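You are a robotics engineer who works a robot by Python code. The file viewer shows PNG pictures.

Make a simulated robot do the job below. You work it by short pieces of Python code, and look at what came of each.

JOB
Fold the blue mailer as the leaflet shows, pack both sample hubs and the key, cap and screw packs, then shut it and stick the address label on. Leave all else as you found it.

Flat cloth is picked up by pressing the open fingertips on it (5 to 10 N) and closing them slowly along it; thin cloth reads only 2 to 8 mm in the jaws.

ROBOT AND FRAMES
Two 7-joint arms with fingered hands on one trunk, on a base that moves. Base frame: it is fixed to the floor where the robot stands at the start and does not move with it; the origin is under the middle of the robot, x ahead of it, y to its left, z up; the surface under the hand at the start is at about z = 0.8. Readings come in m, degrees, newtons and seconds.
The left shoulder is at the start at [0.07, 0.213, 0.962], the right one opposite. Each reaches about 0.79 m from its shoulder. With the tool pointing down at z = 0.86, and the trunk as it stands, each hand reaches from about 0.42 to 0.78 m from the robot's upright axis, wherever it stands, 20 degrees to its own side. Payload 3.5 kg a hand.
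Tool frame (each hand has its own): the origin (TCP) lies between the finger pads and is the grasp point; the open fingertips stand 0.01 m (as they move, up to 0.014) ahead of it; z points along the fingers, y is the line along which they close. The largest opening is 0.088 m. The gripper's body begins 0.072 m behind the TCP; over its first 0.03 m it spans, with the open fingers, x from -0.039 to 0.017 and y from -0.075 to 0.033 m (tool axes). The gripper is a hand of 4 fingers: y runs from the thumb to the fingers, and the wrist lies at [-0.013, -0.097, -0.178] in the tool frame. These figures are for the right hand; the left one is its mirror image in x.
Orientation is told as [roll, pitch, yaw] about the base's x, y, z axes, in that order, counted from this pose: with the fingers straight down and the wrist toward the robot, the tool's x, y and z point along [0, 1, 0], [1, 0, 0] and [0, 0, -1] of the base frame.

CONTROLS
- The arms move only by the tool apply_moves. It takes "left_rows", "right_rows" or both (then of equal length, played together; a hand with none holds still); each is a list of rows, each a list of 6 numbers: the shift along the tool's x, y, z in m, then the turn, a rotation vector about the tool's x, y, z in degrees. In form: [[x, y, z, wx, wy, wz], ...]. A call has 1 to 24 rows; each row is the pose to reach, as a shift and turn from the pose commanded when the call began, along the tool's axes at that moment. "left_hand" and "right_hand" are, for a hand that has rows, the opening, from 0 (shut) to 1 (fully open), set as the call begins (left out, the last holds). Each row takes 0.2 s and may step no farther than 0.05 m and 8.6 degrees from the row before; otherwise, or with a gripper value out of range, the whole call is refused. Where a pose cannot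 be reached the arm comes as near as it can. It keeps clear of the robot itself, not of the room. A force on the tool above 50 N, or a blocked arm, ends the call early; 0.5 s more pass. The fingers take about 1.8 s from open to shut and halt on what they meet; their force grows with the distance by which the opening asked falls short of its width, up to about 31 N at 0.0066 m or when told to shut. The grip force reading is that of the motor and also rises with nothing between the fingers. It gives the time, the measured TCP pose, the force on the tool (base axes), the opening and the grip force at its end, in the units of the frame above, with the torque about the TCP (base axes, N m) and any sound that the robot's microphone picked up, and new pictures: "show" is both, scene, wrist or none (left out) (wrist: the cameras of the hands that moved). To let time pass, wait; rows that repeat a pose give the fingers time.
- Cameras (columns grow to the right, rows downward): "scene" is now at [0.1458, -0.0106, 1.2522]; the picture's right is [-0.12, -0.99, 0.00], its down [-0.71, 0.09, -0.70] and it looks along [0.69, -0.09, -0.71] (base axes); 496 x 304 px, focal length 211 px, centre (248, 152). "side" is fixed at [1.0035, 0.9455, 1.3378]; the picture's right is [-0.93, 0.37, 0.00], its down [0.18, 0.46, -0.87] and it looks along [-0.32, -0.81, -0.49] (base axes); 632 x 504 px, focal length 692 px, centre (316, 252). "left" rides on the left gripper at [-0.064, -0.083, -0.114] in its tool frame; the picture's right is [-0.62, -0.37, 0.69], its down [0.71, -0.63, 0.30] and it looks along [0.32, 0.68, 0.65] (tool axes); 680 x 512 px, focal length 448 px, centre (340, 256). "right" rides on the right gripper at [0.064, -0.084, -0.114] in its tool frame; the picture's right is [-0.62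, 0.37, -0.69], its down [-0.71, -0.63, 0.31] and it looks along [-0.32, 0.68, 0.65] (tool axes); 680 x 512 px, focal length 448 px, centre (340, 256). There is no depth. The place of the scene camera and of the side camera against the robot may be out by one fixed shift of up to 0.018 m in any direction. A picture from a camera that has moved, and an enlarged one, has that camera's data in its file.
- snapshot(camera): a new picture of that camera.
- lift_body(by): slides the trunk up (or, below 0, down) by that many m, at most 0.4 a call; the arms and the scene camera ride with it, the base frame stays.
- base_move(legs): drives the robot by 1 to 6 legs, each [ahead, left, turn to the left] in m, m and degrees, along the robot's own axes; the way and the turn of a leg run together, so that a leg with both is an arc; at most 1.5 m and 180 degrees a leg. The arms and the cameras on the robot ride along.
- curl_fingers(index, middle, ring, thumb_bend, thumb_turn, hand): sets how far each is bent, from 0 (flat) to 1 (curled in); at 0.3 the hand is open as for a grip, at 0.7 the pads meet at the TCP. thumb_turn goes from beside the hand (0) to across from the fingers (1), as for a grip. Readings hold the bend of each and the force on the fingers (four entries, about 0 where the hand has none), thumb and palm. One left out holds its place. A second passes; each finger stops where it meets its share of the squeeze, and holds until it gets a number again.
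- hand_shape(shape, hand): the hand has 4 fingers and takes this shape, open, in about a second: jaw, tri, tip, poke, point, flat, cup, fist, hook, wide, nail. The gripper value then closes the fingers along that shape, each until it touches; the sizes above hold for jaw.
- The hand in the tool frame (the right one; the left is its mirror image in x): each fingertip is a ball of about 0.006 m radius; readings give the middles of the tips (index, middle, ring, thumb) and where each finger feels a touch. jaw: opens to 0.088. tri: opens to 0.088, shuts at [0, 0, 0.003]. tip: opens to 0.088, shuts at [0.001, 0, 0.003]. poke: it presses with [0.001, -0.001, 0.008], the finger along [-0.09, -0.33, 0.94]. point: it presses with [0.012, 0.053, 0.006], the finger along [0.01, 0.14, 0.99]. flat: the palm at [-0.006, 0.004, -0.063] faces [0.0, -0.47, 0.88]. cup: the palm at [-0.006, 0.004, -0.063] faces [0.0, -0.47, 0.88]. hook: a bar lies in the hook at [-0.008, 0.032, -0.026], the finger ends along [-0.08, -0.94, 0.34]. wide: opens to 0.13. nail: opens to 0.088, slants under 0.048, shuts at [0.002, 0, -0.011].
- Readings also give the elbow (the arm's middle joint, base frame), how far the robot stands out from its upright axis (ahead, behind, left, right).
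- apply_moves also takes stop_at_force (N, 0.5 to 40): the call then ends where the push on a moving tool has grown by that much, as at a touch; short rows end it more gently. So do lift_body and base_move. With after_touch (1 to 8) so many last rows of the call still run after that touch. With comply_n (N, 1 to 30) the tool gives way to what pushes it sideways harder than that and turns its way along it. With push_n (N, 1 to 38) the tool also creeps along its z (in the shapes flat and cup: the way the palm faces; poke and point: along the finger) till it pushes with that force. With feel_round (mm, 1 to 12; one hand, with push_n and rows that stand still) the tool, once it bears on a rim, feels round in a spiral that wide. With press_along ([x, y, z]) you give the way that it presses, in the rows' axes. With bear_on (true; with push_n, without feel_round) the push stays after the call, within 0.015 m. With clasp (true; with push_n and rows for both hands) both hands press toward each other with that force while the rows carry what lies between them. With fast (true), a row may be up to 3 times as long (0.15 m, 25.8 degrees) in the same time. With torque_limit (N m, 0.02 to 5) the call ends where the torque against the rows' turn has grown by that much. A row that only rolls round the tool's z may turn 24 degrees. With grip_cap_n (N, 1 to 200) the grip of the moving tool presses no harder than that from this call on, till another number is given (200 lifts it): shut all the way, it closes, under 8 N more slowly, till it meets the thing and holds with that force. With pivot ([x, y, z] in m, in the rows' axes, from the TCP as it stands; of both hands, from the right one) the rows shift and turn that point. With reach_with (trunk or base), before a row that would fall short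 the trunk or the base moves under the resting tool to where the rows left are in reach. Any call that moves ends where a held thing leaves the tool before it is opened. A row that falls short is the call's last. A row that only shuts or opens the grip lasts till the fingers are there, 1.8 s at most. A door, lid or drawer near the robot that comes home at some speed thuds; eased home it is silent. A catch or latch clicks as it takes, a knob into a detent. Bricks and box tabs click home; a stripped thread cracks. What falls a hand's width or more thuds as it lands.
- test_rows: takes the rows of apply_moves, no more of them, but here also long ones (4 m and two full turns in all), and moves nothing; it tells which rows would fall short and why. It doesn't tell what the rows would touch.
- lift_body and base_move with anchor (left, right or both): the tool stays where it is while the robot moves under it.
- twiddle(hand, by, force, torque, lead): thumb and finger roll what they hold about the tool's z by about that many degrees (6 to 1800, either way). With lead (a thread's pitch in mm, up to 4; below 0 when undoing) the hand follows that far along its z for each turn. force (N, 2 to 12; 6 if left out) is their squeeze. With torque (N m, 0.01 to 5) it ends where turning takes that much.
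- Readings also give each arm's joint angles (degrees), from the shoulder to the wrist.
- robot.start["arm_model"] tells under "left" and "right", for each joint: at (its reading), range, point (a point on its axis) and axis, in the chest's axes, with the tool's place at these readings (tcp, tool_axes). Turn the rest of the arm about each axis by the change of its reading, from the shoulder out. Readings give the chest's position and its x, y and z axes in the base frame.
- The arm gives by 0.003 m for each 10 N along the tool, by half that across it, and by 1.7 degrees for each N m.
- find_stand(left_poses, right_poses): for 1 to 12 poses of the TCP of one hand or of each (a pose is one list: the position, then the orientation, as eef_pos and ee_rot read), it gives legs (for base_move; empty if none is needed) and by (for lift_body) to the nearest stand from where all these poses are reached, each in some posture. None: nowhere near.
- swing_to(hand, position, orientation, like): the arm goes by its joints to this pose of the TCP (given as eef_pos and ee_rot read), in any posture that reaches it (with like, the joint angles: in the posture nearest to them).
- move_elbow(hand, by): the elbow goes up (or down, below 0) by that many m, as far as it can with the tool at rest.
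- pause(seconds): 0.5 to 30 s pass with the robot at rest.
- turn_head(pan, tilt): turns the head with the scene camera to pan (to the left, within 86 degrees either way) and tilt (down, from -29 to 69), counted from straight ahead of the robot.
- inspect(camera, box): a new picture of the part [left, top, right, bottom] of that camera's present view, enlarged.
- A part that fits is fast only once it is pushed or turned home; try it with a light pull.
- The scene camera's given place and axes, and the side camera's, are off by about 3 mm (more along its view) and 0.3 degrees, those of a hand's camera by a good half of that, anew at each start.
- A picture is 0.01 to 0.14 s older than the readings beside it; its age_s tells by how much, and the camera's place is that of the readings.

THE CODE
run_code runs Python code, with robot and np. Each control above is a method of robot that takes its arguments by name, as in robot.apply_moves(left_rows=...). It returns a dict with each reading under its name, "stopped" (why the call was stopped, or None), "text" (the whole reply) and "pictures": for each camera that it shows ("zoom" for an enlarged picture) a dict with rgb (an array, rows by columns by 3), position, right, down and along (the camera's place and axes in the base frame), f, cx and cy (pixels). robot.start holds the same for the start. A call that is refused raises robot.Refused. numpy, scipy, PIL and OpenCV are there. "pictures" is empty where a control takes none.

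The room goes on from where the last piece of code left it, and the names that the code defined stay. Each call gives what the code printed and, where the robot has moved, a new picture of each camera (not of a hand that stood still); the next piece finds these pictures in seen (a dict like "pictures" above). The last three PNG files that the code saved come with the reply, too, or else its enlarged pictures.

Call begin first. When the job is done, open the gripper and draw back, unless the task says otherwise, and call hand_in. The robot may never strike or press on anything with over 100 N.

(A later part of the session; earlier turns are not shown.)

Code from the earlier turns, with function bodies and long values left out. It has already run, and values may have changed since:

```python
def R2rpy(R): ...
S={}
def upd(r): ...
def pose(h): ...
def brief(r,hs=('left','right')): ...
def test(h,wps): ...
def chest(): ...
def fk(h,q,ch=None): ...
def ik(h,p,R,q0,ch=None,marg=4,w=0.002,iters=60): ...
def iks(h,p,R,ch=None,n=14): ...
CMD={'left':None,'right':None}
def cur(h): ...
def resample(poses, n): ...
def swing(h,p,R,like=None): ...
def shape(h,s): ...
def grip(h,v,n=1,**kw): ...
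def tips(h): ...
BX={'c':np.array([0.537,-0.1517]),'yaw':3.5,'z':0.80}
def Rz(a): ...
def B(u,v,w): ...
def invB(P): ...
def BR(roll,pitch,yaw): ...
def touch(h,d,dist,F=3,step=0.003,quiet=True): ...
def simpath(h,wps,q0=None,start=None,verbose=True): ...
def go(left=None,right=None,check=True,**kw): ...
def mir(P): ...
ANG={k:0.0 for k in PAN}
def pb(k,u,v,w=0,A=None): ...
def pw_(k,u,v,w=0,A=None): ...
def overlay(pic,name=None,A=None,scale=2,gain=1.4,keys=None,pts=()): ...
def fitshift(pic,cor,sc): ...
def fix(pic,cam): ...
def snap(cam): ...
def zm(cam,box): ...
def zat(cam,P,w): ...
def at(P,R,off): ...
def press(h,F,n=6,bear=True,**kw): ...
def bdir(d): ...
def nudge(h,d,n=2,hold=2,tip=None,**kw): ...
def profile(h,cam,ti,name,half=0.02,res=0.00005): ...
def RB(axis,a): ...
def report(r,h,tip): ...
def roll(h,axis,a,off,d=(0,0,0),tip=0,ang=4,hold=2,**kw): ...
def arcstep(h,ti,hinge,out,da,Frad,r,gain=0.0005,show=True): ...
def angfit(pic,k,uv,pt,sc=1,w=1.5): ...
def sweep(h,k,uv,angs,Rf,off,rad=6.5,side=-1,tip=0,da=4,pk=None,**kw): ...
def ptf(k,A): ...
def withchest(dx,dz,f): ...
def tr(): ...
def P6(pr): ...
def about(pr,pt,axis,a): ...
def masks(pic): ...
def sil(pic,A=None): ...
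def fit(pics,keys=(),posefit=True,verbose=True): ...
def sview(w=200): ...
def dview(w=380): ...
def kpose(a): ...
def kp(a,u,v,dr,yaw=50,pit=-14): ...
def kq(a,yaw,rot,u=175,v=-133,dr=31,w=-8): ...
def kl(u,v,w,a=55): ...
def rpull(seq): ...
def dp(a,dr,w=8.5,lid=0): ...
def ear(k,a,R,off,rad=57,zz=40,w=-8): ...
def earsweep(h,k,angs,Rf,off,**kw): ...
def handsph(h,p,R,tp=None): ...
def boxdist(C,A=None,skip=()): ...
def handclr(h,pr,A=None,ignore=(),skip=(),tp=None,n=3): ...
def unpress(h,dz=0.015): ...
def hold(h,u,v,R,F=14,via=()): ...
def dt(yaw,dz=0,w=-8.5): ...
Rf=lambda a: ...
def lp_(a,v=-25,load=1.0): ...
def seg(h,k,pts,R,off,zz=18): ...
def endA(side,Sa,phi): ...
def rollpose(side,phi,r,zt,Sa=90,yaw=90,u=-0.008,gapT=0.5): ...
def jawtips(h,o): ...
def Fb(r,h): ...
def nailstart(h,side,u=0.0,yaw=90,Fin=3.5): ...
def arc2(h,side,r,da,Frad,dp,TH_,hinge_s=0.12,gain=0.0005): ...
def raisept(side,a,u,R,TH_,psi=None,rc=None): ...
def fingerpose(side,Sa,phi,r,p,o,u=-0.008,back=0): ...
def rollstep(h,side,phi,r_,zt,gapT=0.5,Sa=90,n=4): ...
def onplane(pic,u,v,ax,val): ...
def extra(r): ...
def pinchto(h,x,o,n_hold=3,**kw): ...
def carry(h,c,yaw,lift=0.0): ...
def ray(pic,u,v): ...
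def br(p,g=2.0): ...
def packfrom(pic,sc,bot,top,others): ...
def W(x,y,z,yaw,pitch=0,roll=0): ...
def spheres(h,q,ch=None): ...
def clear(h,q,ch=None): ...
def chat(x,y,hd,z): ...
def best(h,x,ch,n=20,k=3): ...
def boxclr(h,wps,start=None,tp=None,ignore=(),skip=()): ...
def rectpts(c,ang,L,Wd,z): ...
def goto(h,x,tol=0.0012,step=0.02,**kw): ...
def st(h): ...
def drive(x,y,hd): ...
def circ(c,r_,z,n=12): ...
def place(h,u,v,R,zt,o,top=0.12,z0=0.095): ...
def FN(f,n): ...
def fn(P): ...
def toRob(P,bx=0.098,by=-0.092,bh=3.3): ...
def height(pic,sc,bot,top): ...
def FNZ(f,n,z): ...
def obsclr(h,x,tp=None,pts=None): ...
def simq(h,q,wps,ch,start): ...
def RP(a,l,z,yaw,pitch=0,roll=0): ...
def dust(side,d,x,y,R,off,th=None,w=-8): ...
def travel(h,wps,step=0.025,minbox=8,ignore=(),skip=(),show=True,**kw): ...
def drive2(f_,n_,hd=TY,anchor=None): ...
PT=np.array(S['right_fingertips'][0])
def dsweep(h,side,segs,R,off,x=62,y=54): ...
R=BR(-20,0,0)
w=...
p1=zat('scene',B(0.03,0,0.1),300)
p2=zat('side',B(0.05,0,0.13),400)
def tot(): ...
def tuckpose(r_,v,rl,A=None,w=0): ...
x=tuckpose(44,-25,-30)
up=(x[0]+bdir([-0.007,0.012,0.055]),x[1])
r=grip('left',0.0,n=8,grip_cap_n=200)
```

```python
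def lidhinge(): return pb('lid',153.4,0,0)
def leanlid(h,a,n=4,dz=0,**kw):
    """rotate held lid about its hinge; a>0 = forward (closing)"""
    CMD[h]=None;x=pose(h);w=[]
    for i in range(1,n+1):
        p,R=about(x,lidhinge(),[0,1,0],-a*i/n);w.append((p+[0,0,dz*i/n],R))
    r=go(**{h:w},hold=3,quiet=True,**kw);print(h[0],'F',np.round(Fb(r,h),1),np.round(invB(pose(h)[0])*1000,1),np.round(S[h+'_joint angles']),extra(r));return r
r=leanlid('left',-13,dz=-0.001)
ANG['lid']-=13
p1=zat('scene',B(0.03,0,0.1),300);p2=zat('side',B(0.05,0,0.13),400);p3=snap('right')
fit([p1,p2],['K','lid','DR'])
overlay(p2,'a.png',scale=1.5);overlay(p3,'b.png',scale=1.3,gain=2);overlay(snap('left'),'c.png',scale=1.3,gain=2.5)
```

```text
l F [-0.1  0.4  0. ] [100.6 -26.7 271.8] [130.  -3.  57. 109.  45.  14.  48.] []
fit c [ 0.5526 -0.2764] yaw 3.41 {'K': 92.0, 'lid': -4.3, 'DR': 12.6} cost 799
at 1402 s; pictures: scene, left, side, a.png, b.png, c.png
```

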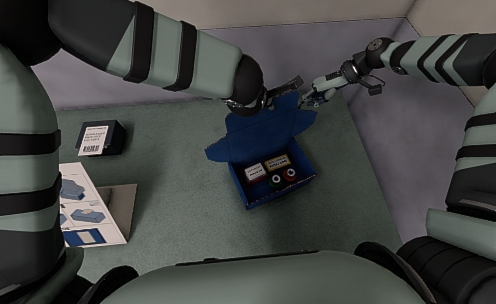

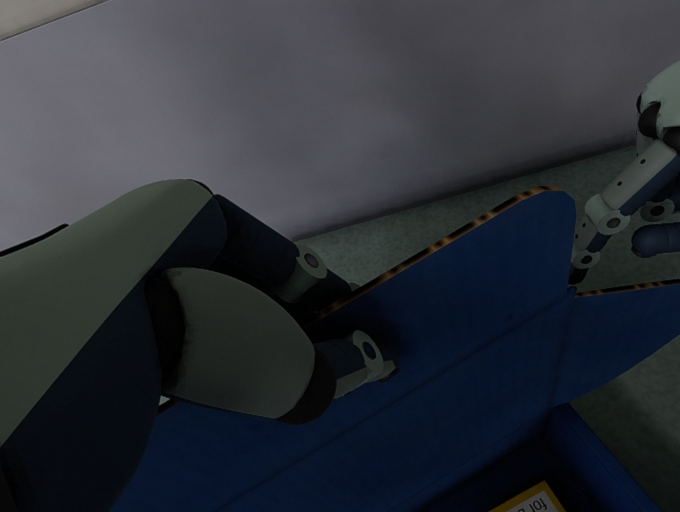

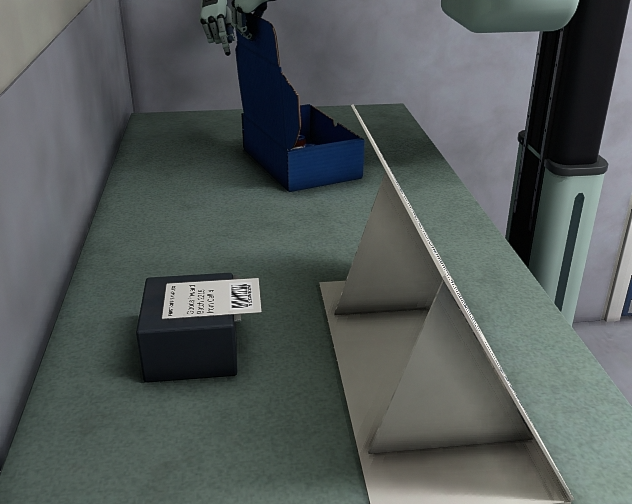

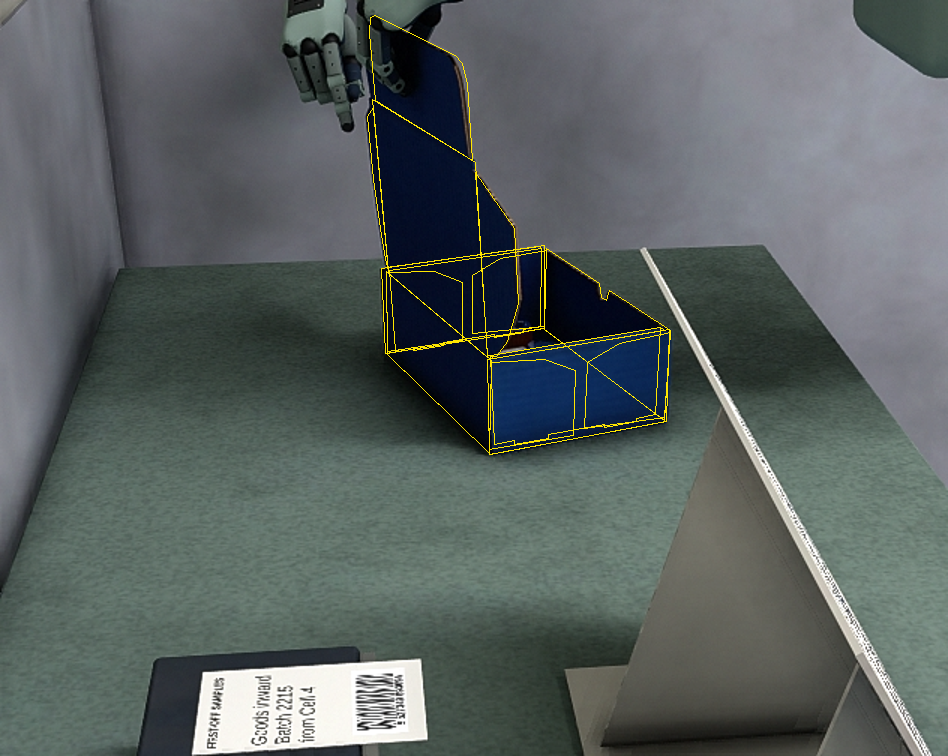

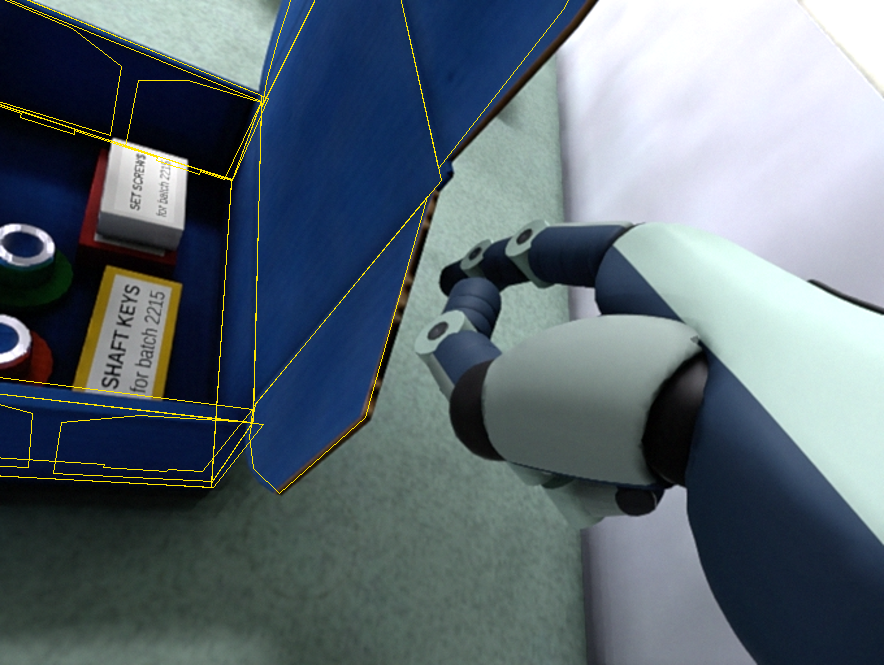

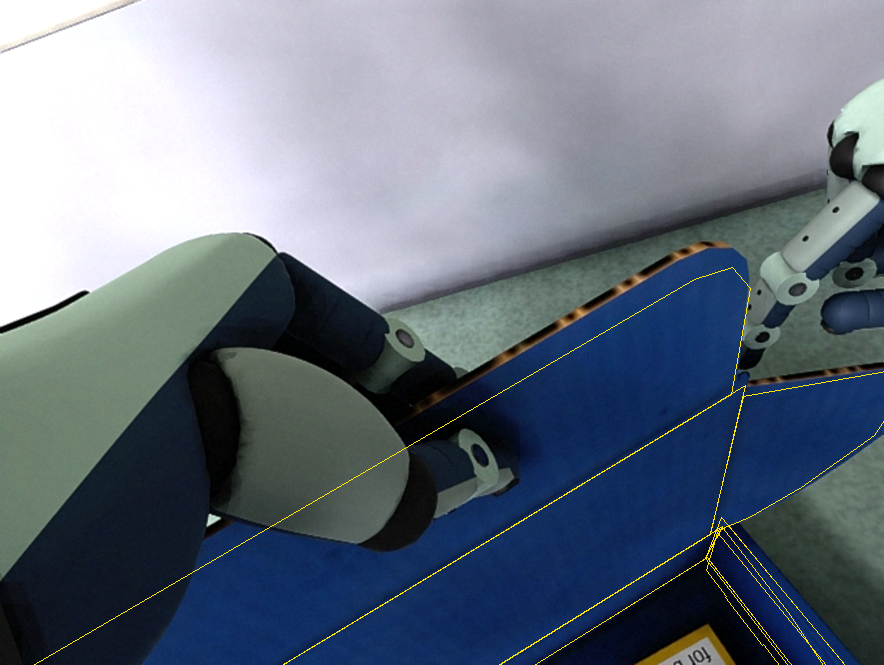

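```python
def beardown(h,F=4,mx=8,d=0.0008):
    for i in range(mx):
        p,R=cur(h);r=go(**{h:[(p+[0,0,-d],R)]},hold=3,quiet=True,check=False);f=Fb(r,h);print(np.round(f,1),round(invB(pose(h)[0])[2]*1000,1),end=' | ')
        if f[2]>F: break
    print()
beardown('left',3.5)
p1=zat('scene',B(0.03,0,0.1),300);p2=zat('side',B(0.05,0,0.13),400);p3=snap('right');p4=snap('left')
fit([p1,p2],['K','lid','DR','T'])
overlay(p1,'a.png',scale=1.5);overlay(p3,'b.png',scale=1.3,gain=2);overlay(p4,'c.png',scale=1.3,gain=2.5)
print(np.round(invB(tips('left'))*1000,1),pb('T',302.4+44,-25))
```

```text
[-0.3  0.4 -0.1] 272.3 | [-0.2 -0.1  0.1] 270.2 | [ 0.3  0.9 -0.1] 270.6 | [-0.1  0.6  0. ] 270.5 | [-0.4 -1.6  1.6] 270.4 | [ 0.1 -2.3  3.6] 270.1 | 
fit c [ 0.553  -0.2769] yaw 3.80 {'K': 92.4, 'lid': -4.7, 'DR': 13.1, 'T': -1.2} cost 815
[[ 89.  -30.9 270.4]
 [ 89.2 -19.8 263.7]
 [ 86.6  -5.1 258.3]
 [ 80.  -26.2 269.3]] [ 0.084 -0.025  0.272]
at 1408 s; pictures: scene, side, a.png, b.png, c.png
```

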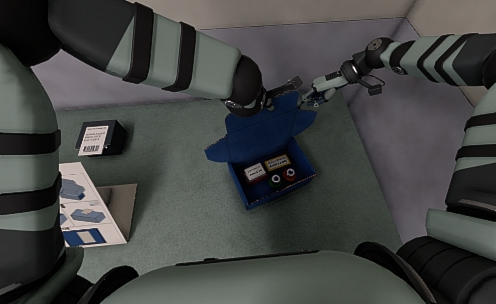

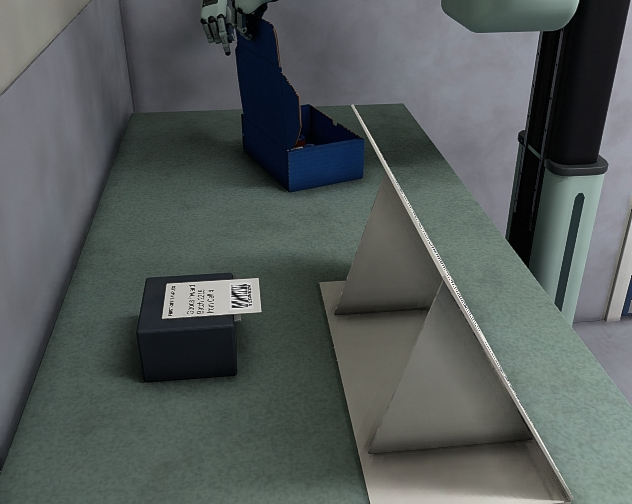

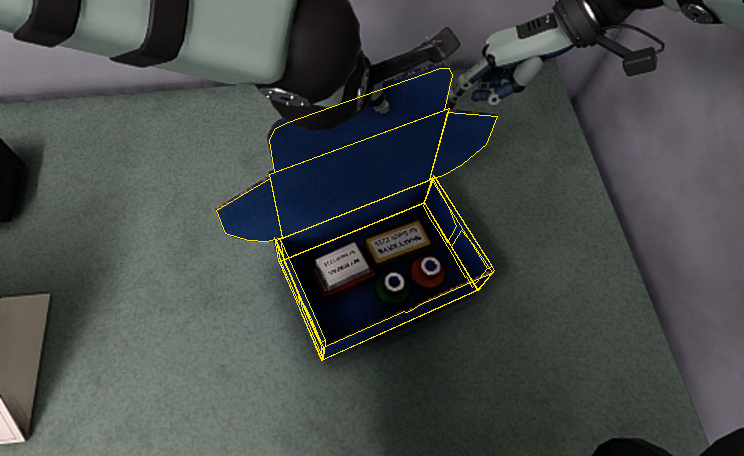

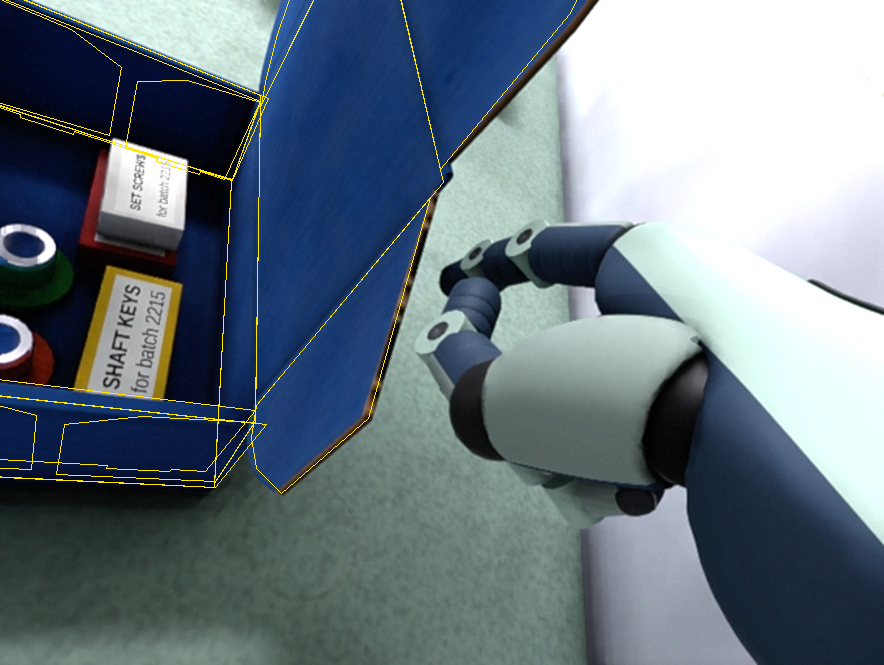

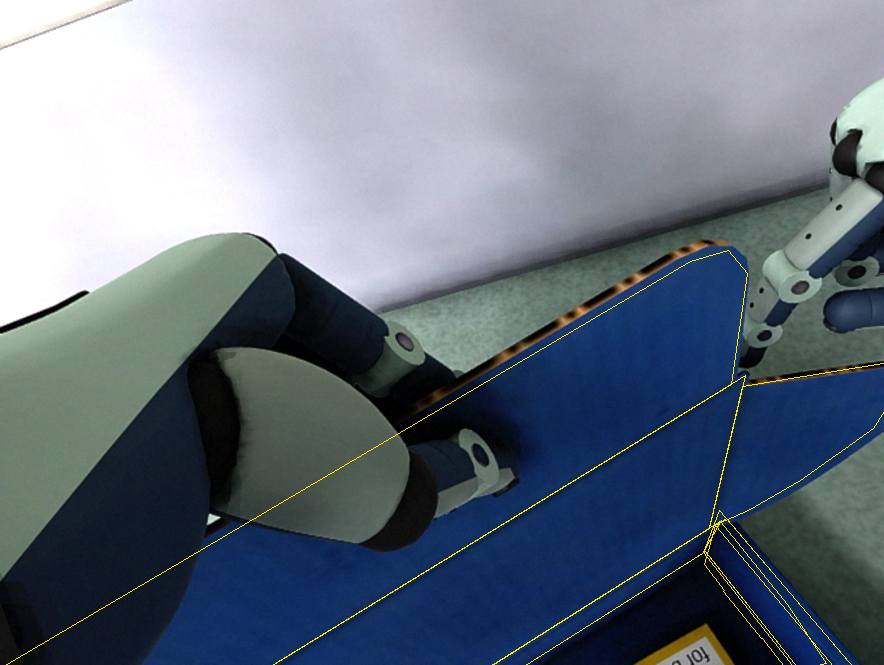

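```python
def hh(xl=None,xr=None,tl=None,tr=None):
    a=handsph('left',*(xl or pose('left')),tl);b=handsph('right',*(xr or pose('right')),tr)
    return min((round(float(np.linalg.norm(p-q)-r1-r2)*1000),n1,n2) for p,r1,n1 in a for q,r2,n2 in b)
for rpy in [(15,-5,55),(25,0,60),(30,0,40),(20,10,80)]:
    R=BR(*rpy);print(rpy)
    w=[]
    for d in (0,15,45,70,90,110,130):
        x=dust('R',d,100,55,R,PT);w.append(x)
        print('  ',d,handclr('right',x,{'DR':d},ignore=('t0',),n=2),hh(xr=x))
    simpath('right',w)
```

```text
(15, -5, 55)
   0 [(3, 'DR', 'f0'), (55, 'lid', 'f0')] (145, 't0', 'f0')
   15 [(4, 'DR', 'f0'), (55, 'lid', 'f0')] (146, 't0', 'f0')
   45 [(6, 'DR', 'f0'), (53, 'lid', 'f0')] (141, 't0', 'f0')
   70 [(7, 'DR', 'f0'), (50, 'lid', 'f0')] (131, 't3', 'f0')
   90 [(6, 'DR', 'f0'), (48, 'lid', 'f0')] (119, 't3', 'f0')
   110 [(5, 'DR', 'f0'), (46, 'lid', 'f0')] (104, 't3', 'f0')
   130 [(3, 'DR', 'f0'), (30, 'lid', 'f2')] (88, 't3', 'f0')
right sim err 0.000 jointmargin 47 {'rwall': 0.091, 'bwall': 0.19, 'leaf': 0.564, 'table': 0.211} [123.  35.   6.  95. -22. -44. -83.]
(25, 0, 60)
   0 [(7, 'DR', 'f0'), (56, 'lid', 'f0')] (146, 't0', 'f0')
   15 [(9, 'DR', 'f0'), (55, 'lid', 'f0')] (146, 't0', 'f0')
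   45 [(9, 'DR', 'f0'), (51, 'lid', 'f0')] (141, 't0', 'f0')
   70 [(8, 'DR', 'f0'), (47, 'lid', 'f0')] (130, 't0', 'f0')
   90 [(6, 'DR', 'f0'), (44, 'lid', 'f0')] (118, 't0', 'f0')
   110 [(3, 'DR', 'f0'), (37, 'lid', 'f1')] (102, 't3', 'f0')
   130 [(0, 'DR', 'f0'), (19, 'lid', 'f1')] (84, 't3', 'f0')
right sim err 0.000 jointmargin 29 {'rwall': 0.105, 'bwall': 0.156, 'leaf': 0.562, 'table': 0.206} [116.  30.  10.  82. -24. -59. -73.]
(30, 0, 40)
   0 [(6, 'DR', 'f0'), (59, 'lid', 'f0')] (150, 't0', 'f0')
   15 [(8, 'DR', 'f0'), (59, 'lid', 'f0')] (150, 't0', 'f0')
   45 [(11, 'DR', 'f0'), (55, 'lid', 'f0')] (145, 't0', 'f0')
   70 [(11, 'DR', 'f0'), (50, 'lid', 'f0')] (134, 't0', 'f0')
   90 [(10, 'DR', 'f0'), (46, 'lid', 'f0')] (122, 't3', 'f0')
   110 [(7, 'DR', 'f0'), (43, 'lid', 'f0')] (107, 't3', 'f0')
   130 [(4, 'DR', 'f0'), (36, 'lid', 'f0')] (92, 't3', 'f0')
right sim err 0.000 jointmargin 47 {'rwall': 0.086, 'bwall': 0.194, 'leaf': 0.57, 'table': 0.201} [121.  41.  12.  95. -14. -46. -67.]
(20, 10, 80)
   0 [(8, 'DR', 'f0'), (50, 'lid', 'f0')] (137, 't0', 'f0')
   15 [(7, 'DR', 'f0'), (48, 'lid', 'f0')] (137, 't0', 'f0')
   45 [(5, 'DR', 'f0'), (45, 'lid', 'f0')] (129, 't0', 'f0')
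   70 [(2, 'DR', 'f0'), (41, 'lid', 'f0')] (114, 't0', 'f1')
   90 [(-1, 'DR', 'f0'), (28, 'T', 'f1')] (97, 't0', 'f1')
   110 [(-3, 'DR', 'f0'), (11, 'T', 'f1')] (78, 't0', 'f1')
   130 [(-6, 'DR', 'f2'), (-5, 'lid', 'f2')] (60, 't0', 'f1')
right sim err 0.000 jointmargin 21 {'rwall': 0.138, 'bwall': 0.13, 'leaf': 0.535, 'table': 0.218} [117.  14.   2.  76. -30. -65. -79.]
at 1408 s; pictures: none, as the robot has not moved
```

```python
Rd=BR(25,0,55)
x0=dust('R',-5,100,55,Rd,PT)
travel('right',[(x0[0]+bdir([0.02,0,0.02]),Rd),x0],minbox=4)
dsweep('right','R',[(0,25),(25,45),(45,62)],Rd,PT,x=100,y=55)
ANG['DR']=60
def look2(keys,names=('a.png','b.png'),w=300):
    p1=zat('scene',B(0.03,0,0.1),w);p2=zat('side',B(0.05,0,0.13),400)
    fit([p1,p2],keys);overlay(p1,names[0],scale=1.5);overlay(p2,names[1],scale=1.5);return p1,p2
look2(['K','lid','DR','T']);overlay(snap('left'),'c.png',scale=1.3,gain=2.5);print(S['left_contact_force'])
```

```text
r [ 0.642 -0.486  0.973] [24.7, -0.1, 58.9] q [100.  33.  26.  50. -18. -76. -70.] {'rwall': 0.112, 'bwall': 0.168, 'leaf': 0.62, 'table': 0.208} gap 0.0805
25 r tip [  63.6 -162.5  179.6] F [ 0.9 -0.1  0. ] [0.9, 0.1, 0.0, 0.0, 0.1, 0.0] 
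45 r tip [  48.3 -154.   179.1] F [ 2.1 -1.5  0.1] [1.9, 0.0, 0.1, 0.0, 0.1, 0.0] 
62 r tip [  35.8 -147.5  179.9] F [ 1.1 -2.4  0.4] [2.7, 0.0, 0.1, 0.0, 0.0, 0.0] 
fit c [ 0.548  -0.2711] yaw 1.38 {'K': 91.0, 'lid': -4.2, 'DR': 49.4, 'T': 0.8} cost 761
[0.0, -0.1, 4.3]
at 1415 s; pictures: scene, right, side, a.png, b.png, c.png
```

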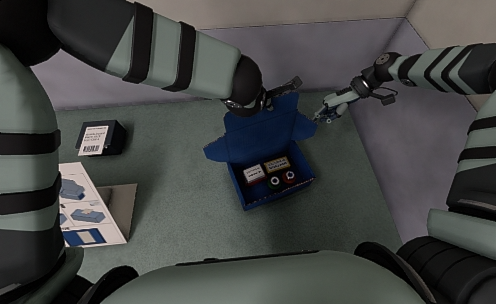

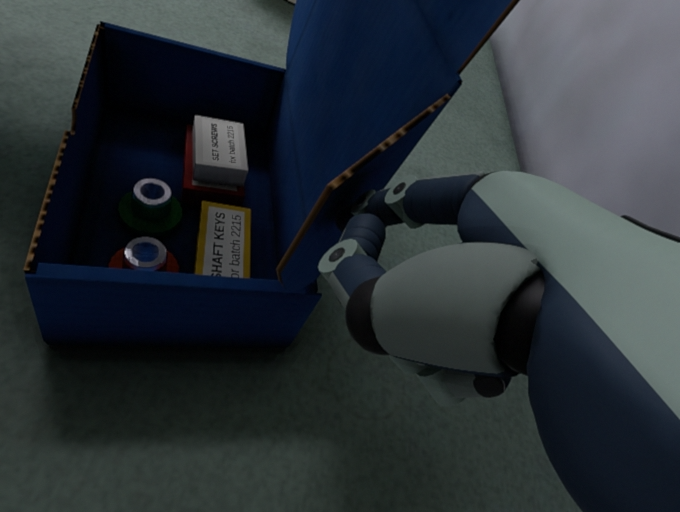

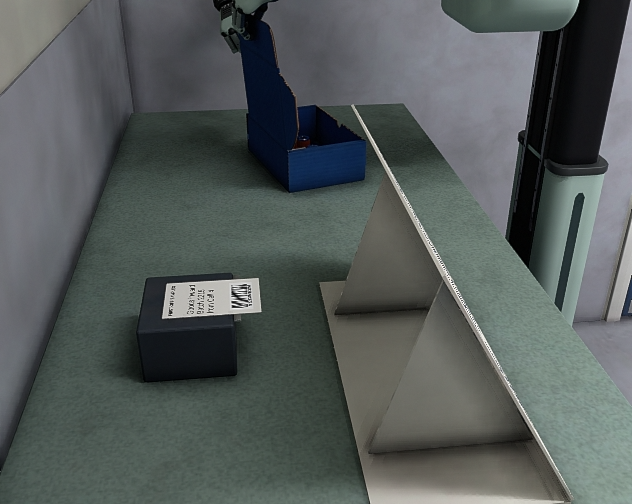

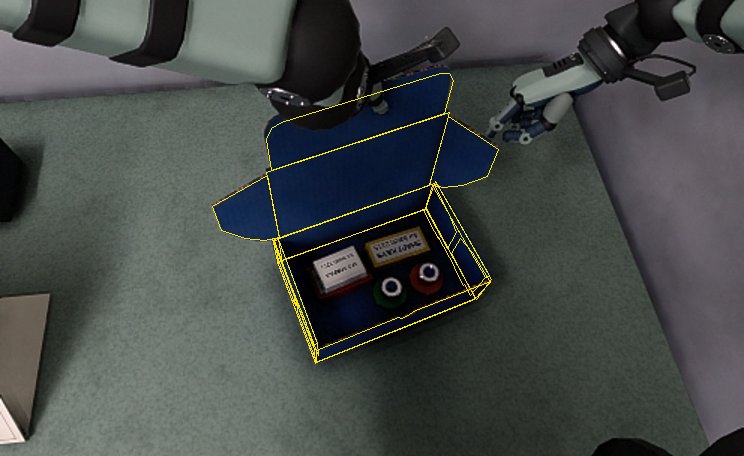

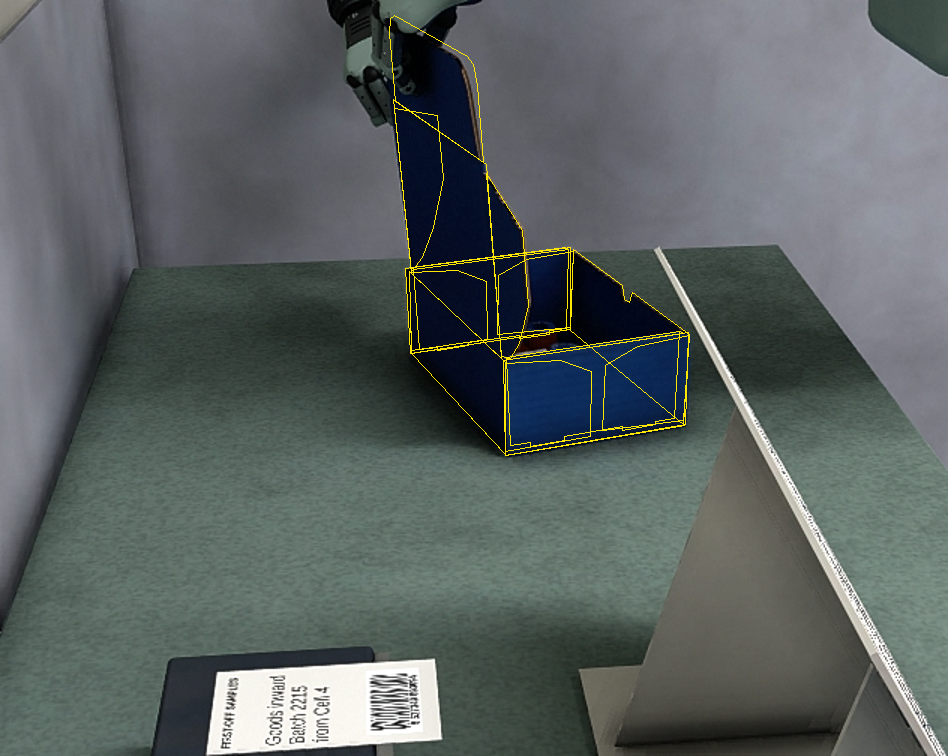

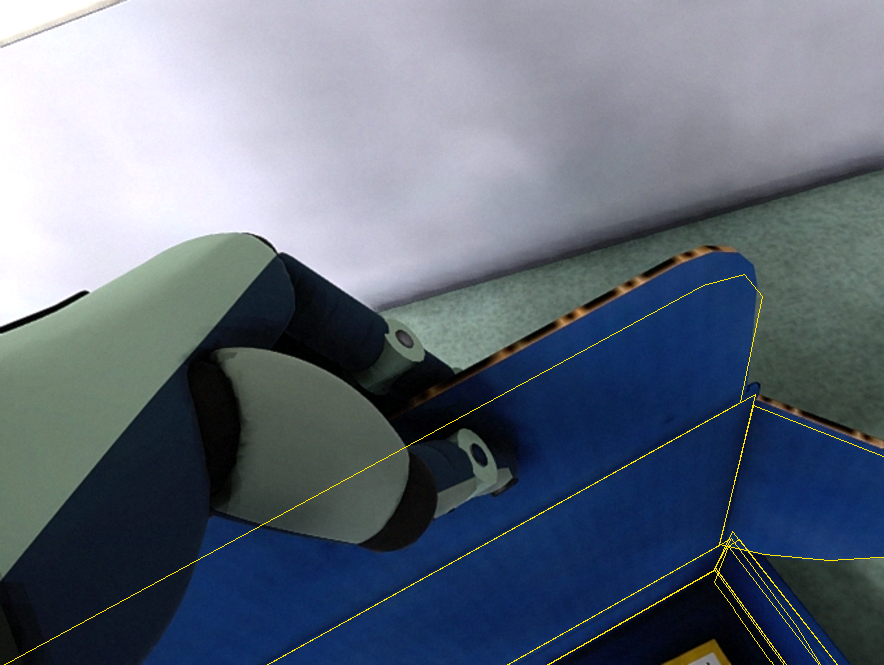

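```python
beardown('left',7.5,mx=5,d=0.0006)
def dstep(h,side,d1,R,off,x=100,y=55):
    k='D'+side;d0=ANG[k]
    n=int(abs(d1-d0)/6)+2
    r=go(**{h:[dust(side,d,x,y,R,off) for d in np.linspace(d0,d1,n)[1:]]},step=0.012,hold=3,quiet=True,meas=True);report(r,h,0)
    ANG[k]=d1-3
    p1=zat('scene',B(0.03,0,0.1),300);p2=zat('side',B(0.05,0,0.13),400);fit([p1,p2],['K','lid',k]);return p1,p2
for d in (68,82,93):
    p1,p2=dstep('right','R',d,Rd,PT);print('   left F',np.round(np.array(S['left_contact_force'])@Rz(BX['yaw']),1))
overlay(p1,'a.png',scale=1.5);overlay(p2,'b.png',scale=1.5);overlay(snap('right'),'c.png',scale=1.3,gain=2)
```

```text
[-0.4  1.4  4.9] 269.1 | [-0.1  1.3  6.2] 269.4 | [-0.3  1.7  8.1] 269.7 | 
r tip [  34.3 -139.6  182. ] F [ 1.5 -1.5 -0.1] [1.8, 0.0, 0.1, 0.0, 0.0, 0.1] 
fit c [ 0.5477 -0.2704] yaw 1.03 {'K': 90.8, 'lid': -4.5, 'DR': 70.2} cost 807
   left F [-0.1  1.3  7.7]
r tip [  30.8 -127.4  183.4] F [ 0.8 -1.6 -0.6] [1.7, 0.0, 0.1, 0.0, 0.0, 0.1] 
fit c [ 0.5478 -0.2706] yaw 0.96 {'K': 90.9, 'lid': -4.6, 'DR': 88.0} cost 844
   left F [0.  1.7 6.4]
r tip [  27.2 -114.6  184. ] F [-0.2 -1.7 -0.1] [1.3, 0.0, 0.0, 0.0, 0.0, 0.0] 
fit c [ 0.5478 -0.2706] yaw 0.87 {'K': 91.6, 'lid': -6.0, 'DR': 102.4} cost 827
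   left F [1.1 2.1 6.8]
at 1422 s; pictures: scene, right, side, a.png, b.png, c.png
```

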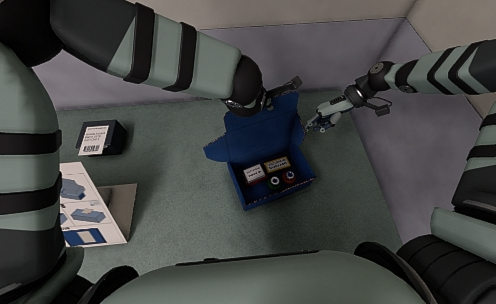

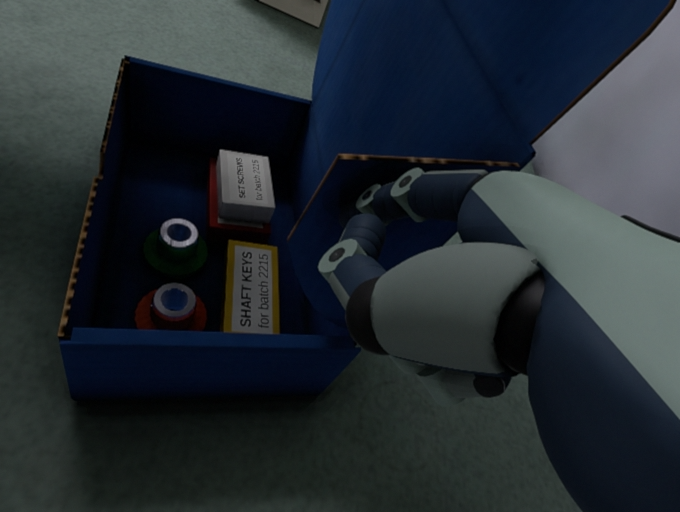

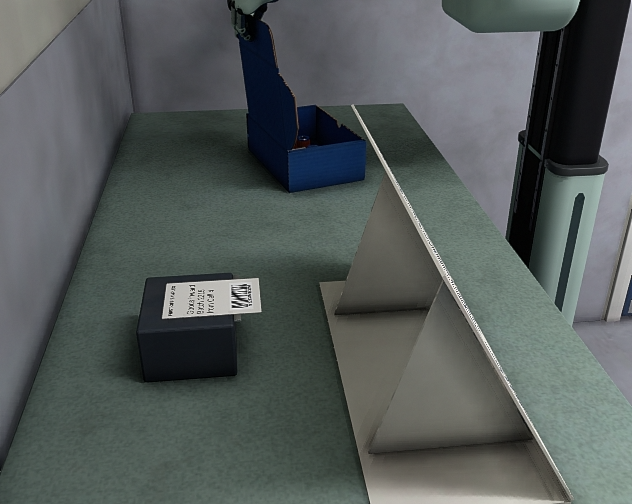

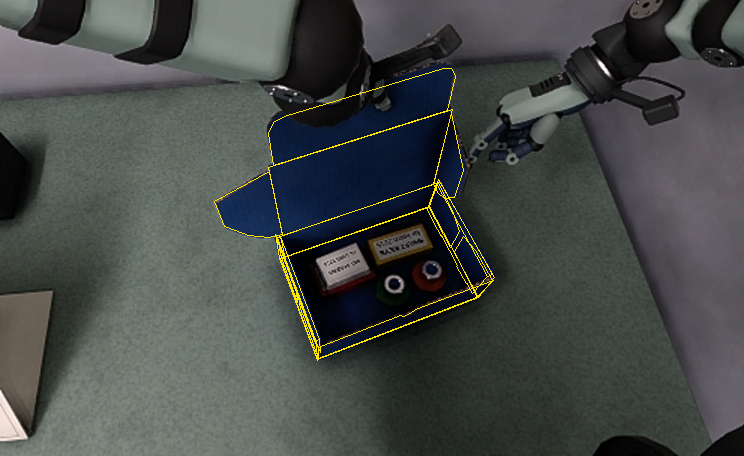

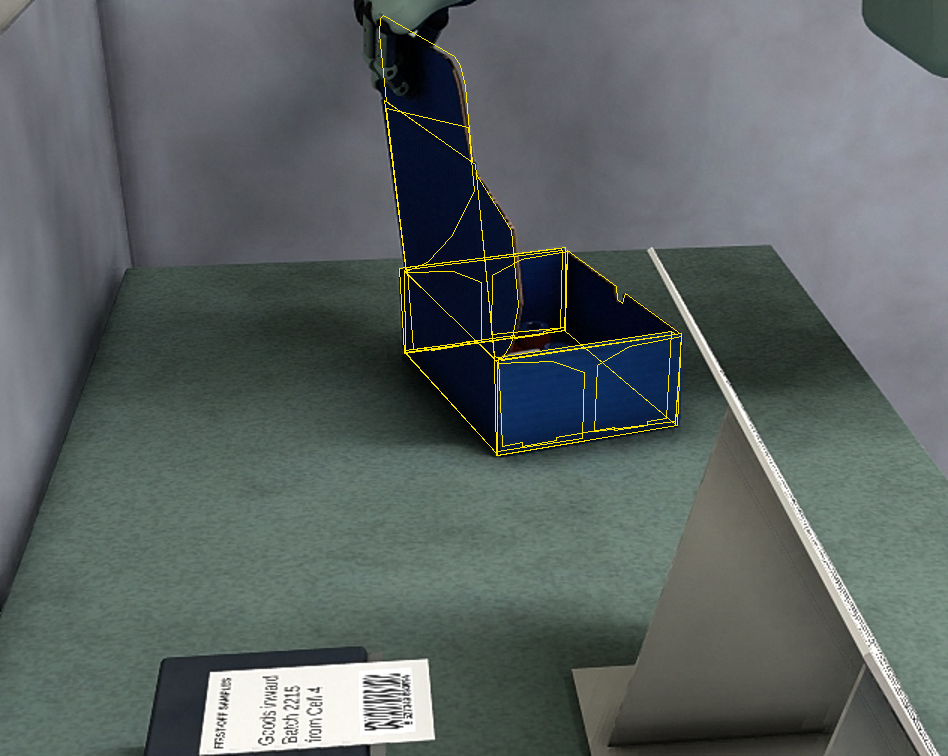

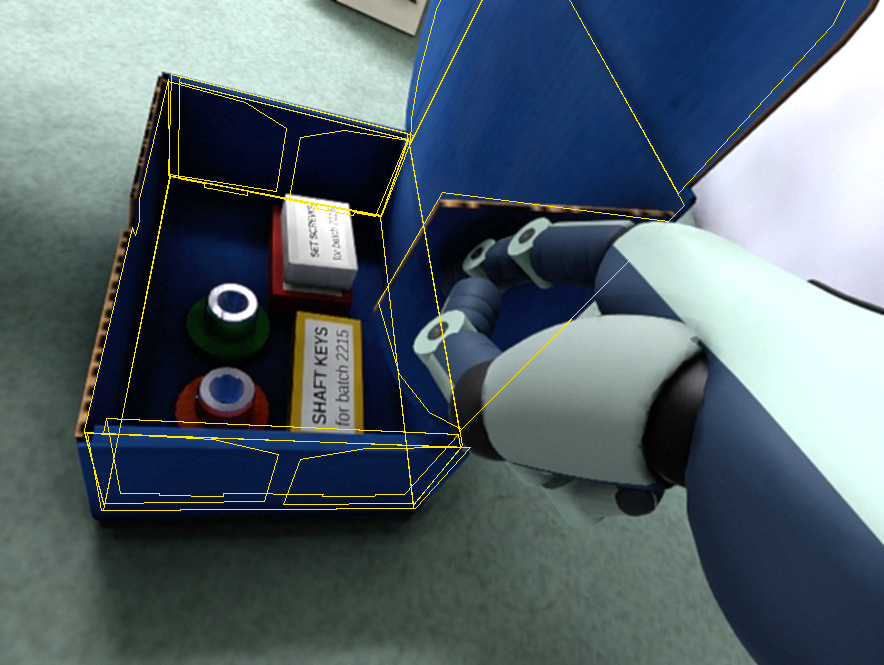

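```python
ANG['DR']=95
for d in (85,72,55,35):
    r=go(right=[dust('R',d,100,55,Rd,PT)],step=0.008,hold=3,quiet=True,meas=True);print(d,end=' ');report(r,'right',0)
ANG['DR']=65
look2(['K','lid','DR']);overlay(snap('right'),'c.png',scale=1.3,gain=2)
```

```text
85 r tip [  29.2 -122.9  182.5] F [-0.5 -0.8  0.5] [0.8, 0.0, 0.0, 0.1, 0.1, 0.0] 
72 r tip [  33.9 -133.7  183.5] F [ 0.2 -0.4  0.5] [0.4, 0.1, 0.1, 0.0, 0.0, 0.0] 
55 r tip [  44.6 -150.8  181.6] F [ 0.2  0.  -0.2] [0.0, 0.0, 0.0, 0.0, 0.0, 0.0] 
35 r tip [  60.1 -160.   181.4] F [-0.1 -0.1  0. ] [0.0, 0.1, 0.1, 0.1, 0.0, 0.0] 
fit c [ 0.5478 -0.2708] yaw 0.93 {'K': 91.5, 'lid': -5.4, 'DR': 64.3} cost 808
at 1428 s; pictures: scene, right, side, a.png, b.png, c.png
```

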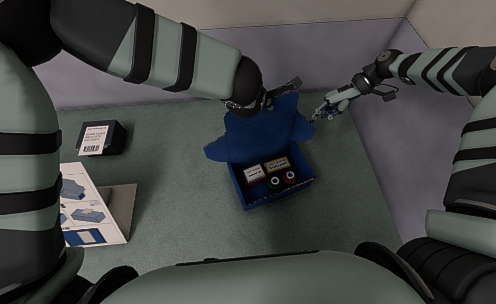

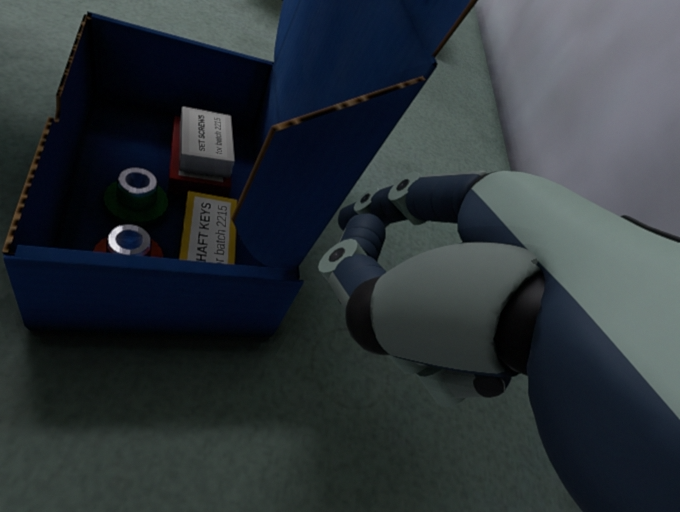

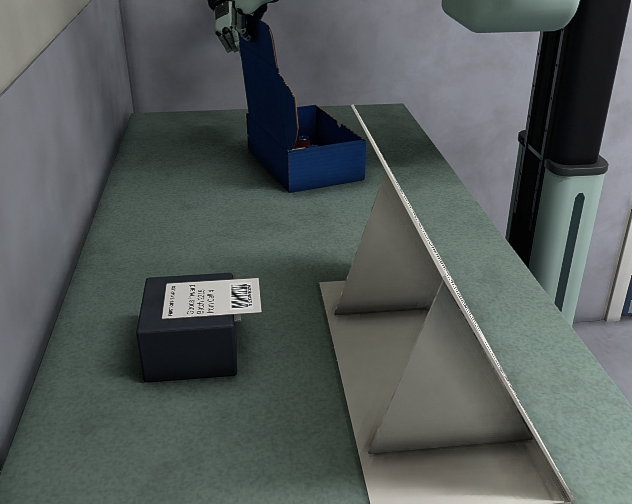

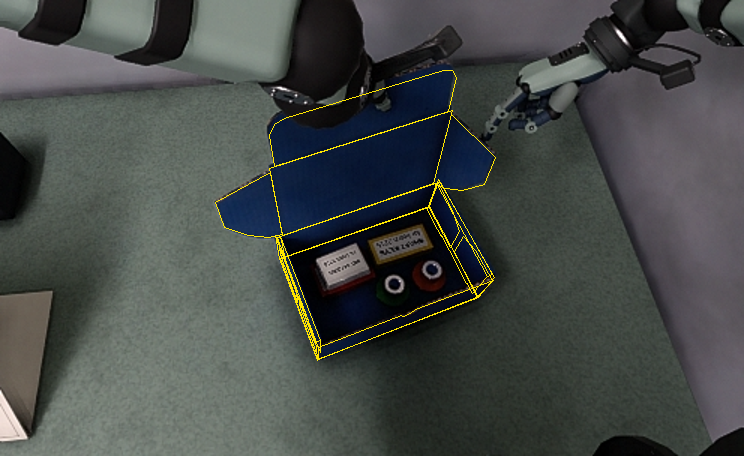

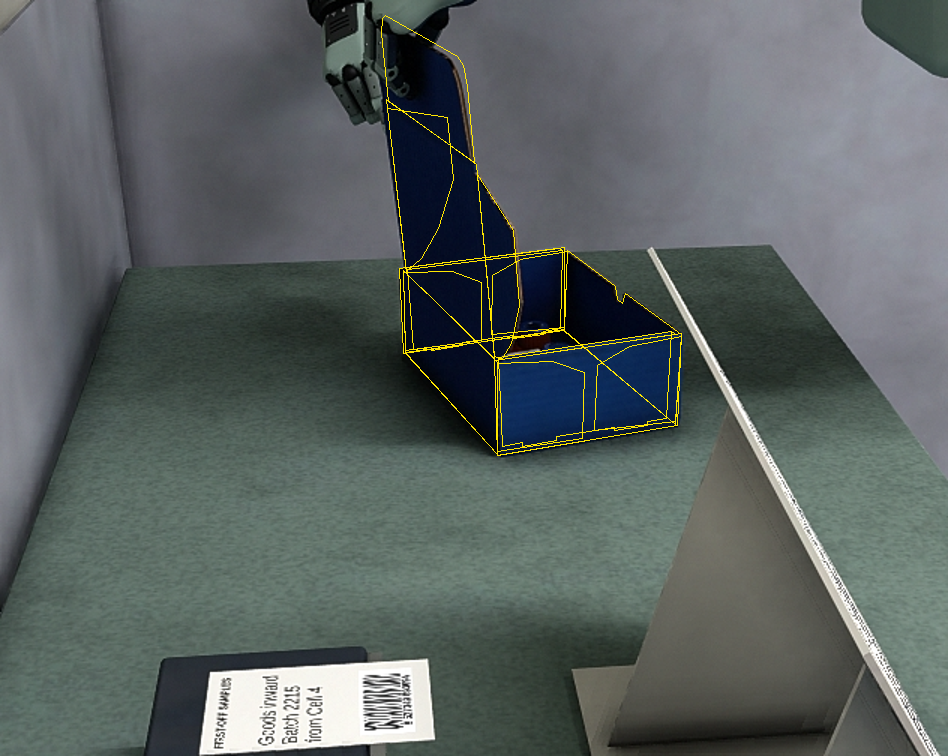

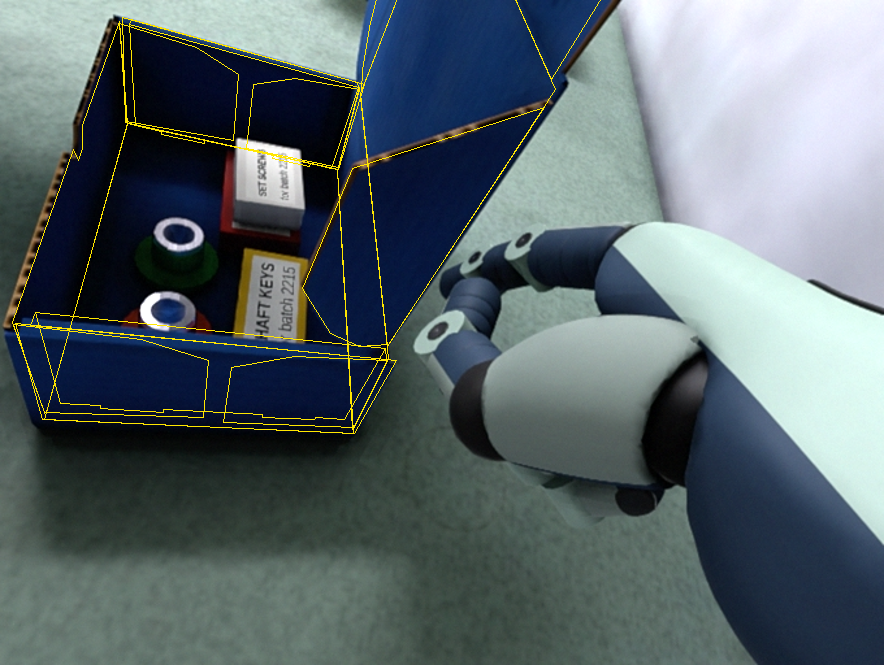

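```python
def dpush(h,side,d0,d1,R,off,x=100,y=55,back=None):
    n=int(abs(d1-d0)/6)+2
    r=go(**{h:[dust(side,d,x,y,R,off) for d in np.linspace(d0,d1,n)[1:]]},step=0.012,hold=3,quiet=True,meas=True);print(d1,end=' ');report(r,h,0);return r
Rd2=BR(30,0,42)
go(right=[dust('R',45,100,56,Rd2,PT)],step=0.012,quiet=True,meas=True)
dpush('right','R',45,95,Rd2,PT,y=56);dpush('right','R',95,122,Rd2,PT,y=56)
ANG['DR']=125
look2(['K','lid','DR']);overlay(snap('right'),'c.png',scale=1.3,gain=2)
```

```text
95 r tip [  29.5 -111.8  182.3] F [ 0.4 -1.6  0. ] [1.2, 0.0, 0.0, 0.1, 0.0, 0.1] 
122 r tip [ 31.6 -89.6 181. ] F [-0.2 -2.  -0.3] [1.8, 0.0, 0.1, 0.0, 0.0, 0.0] 
fit c [ 0.5475 -0.2713] yaw 1.20 {'K': 91.5, 'lid': -6.8, 'DR': 130.1} cost 833
at 1434 s; pictures: scene, right, side, a.png, b.png, c.png
```

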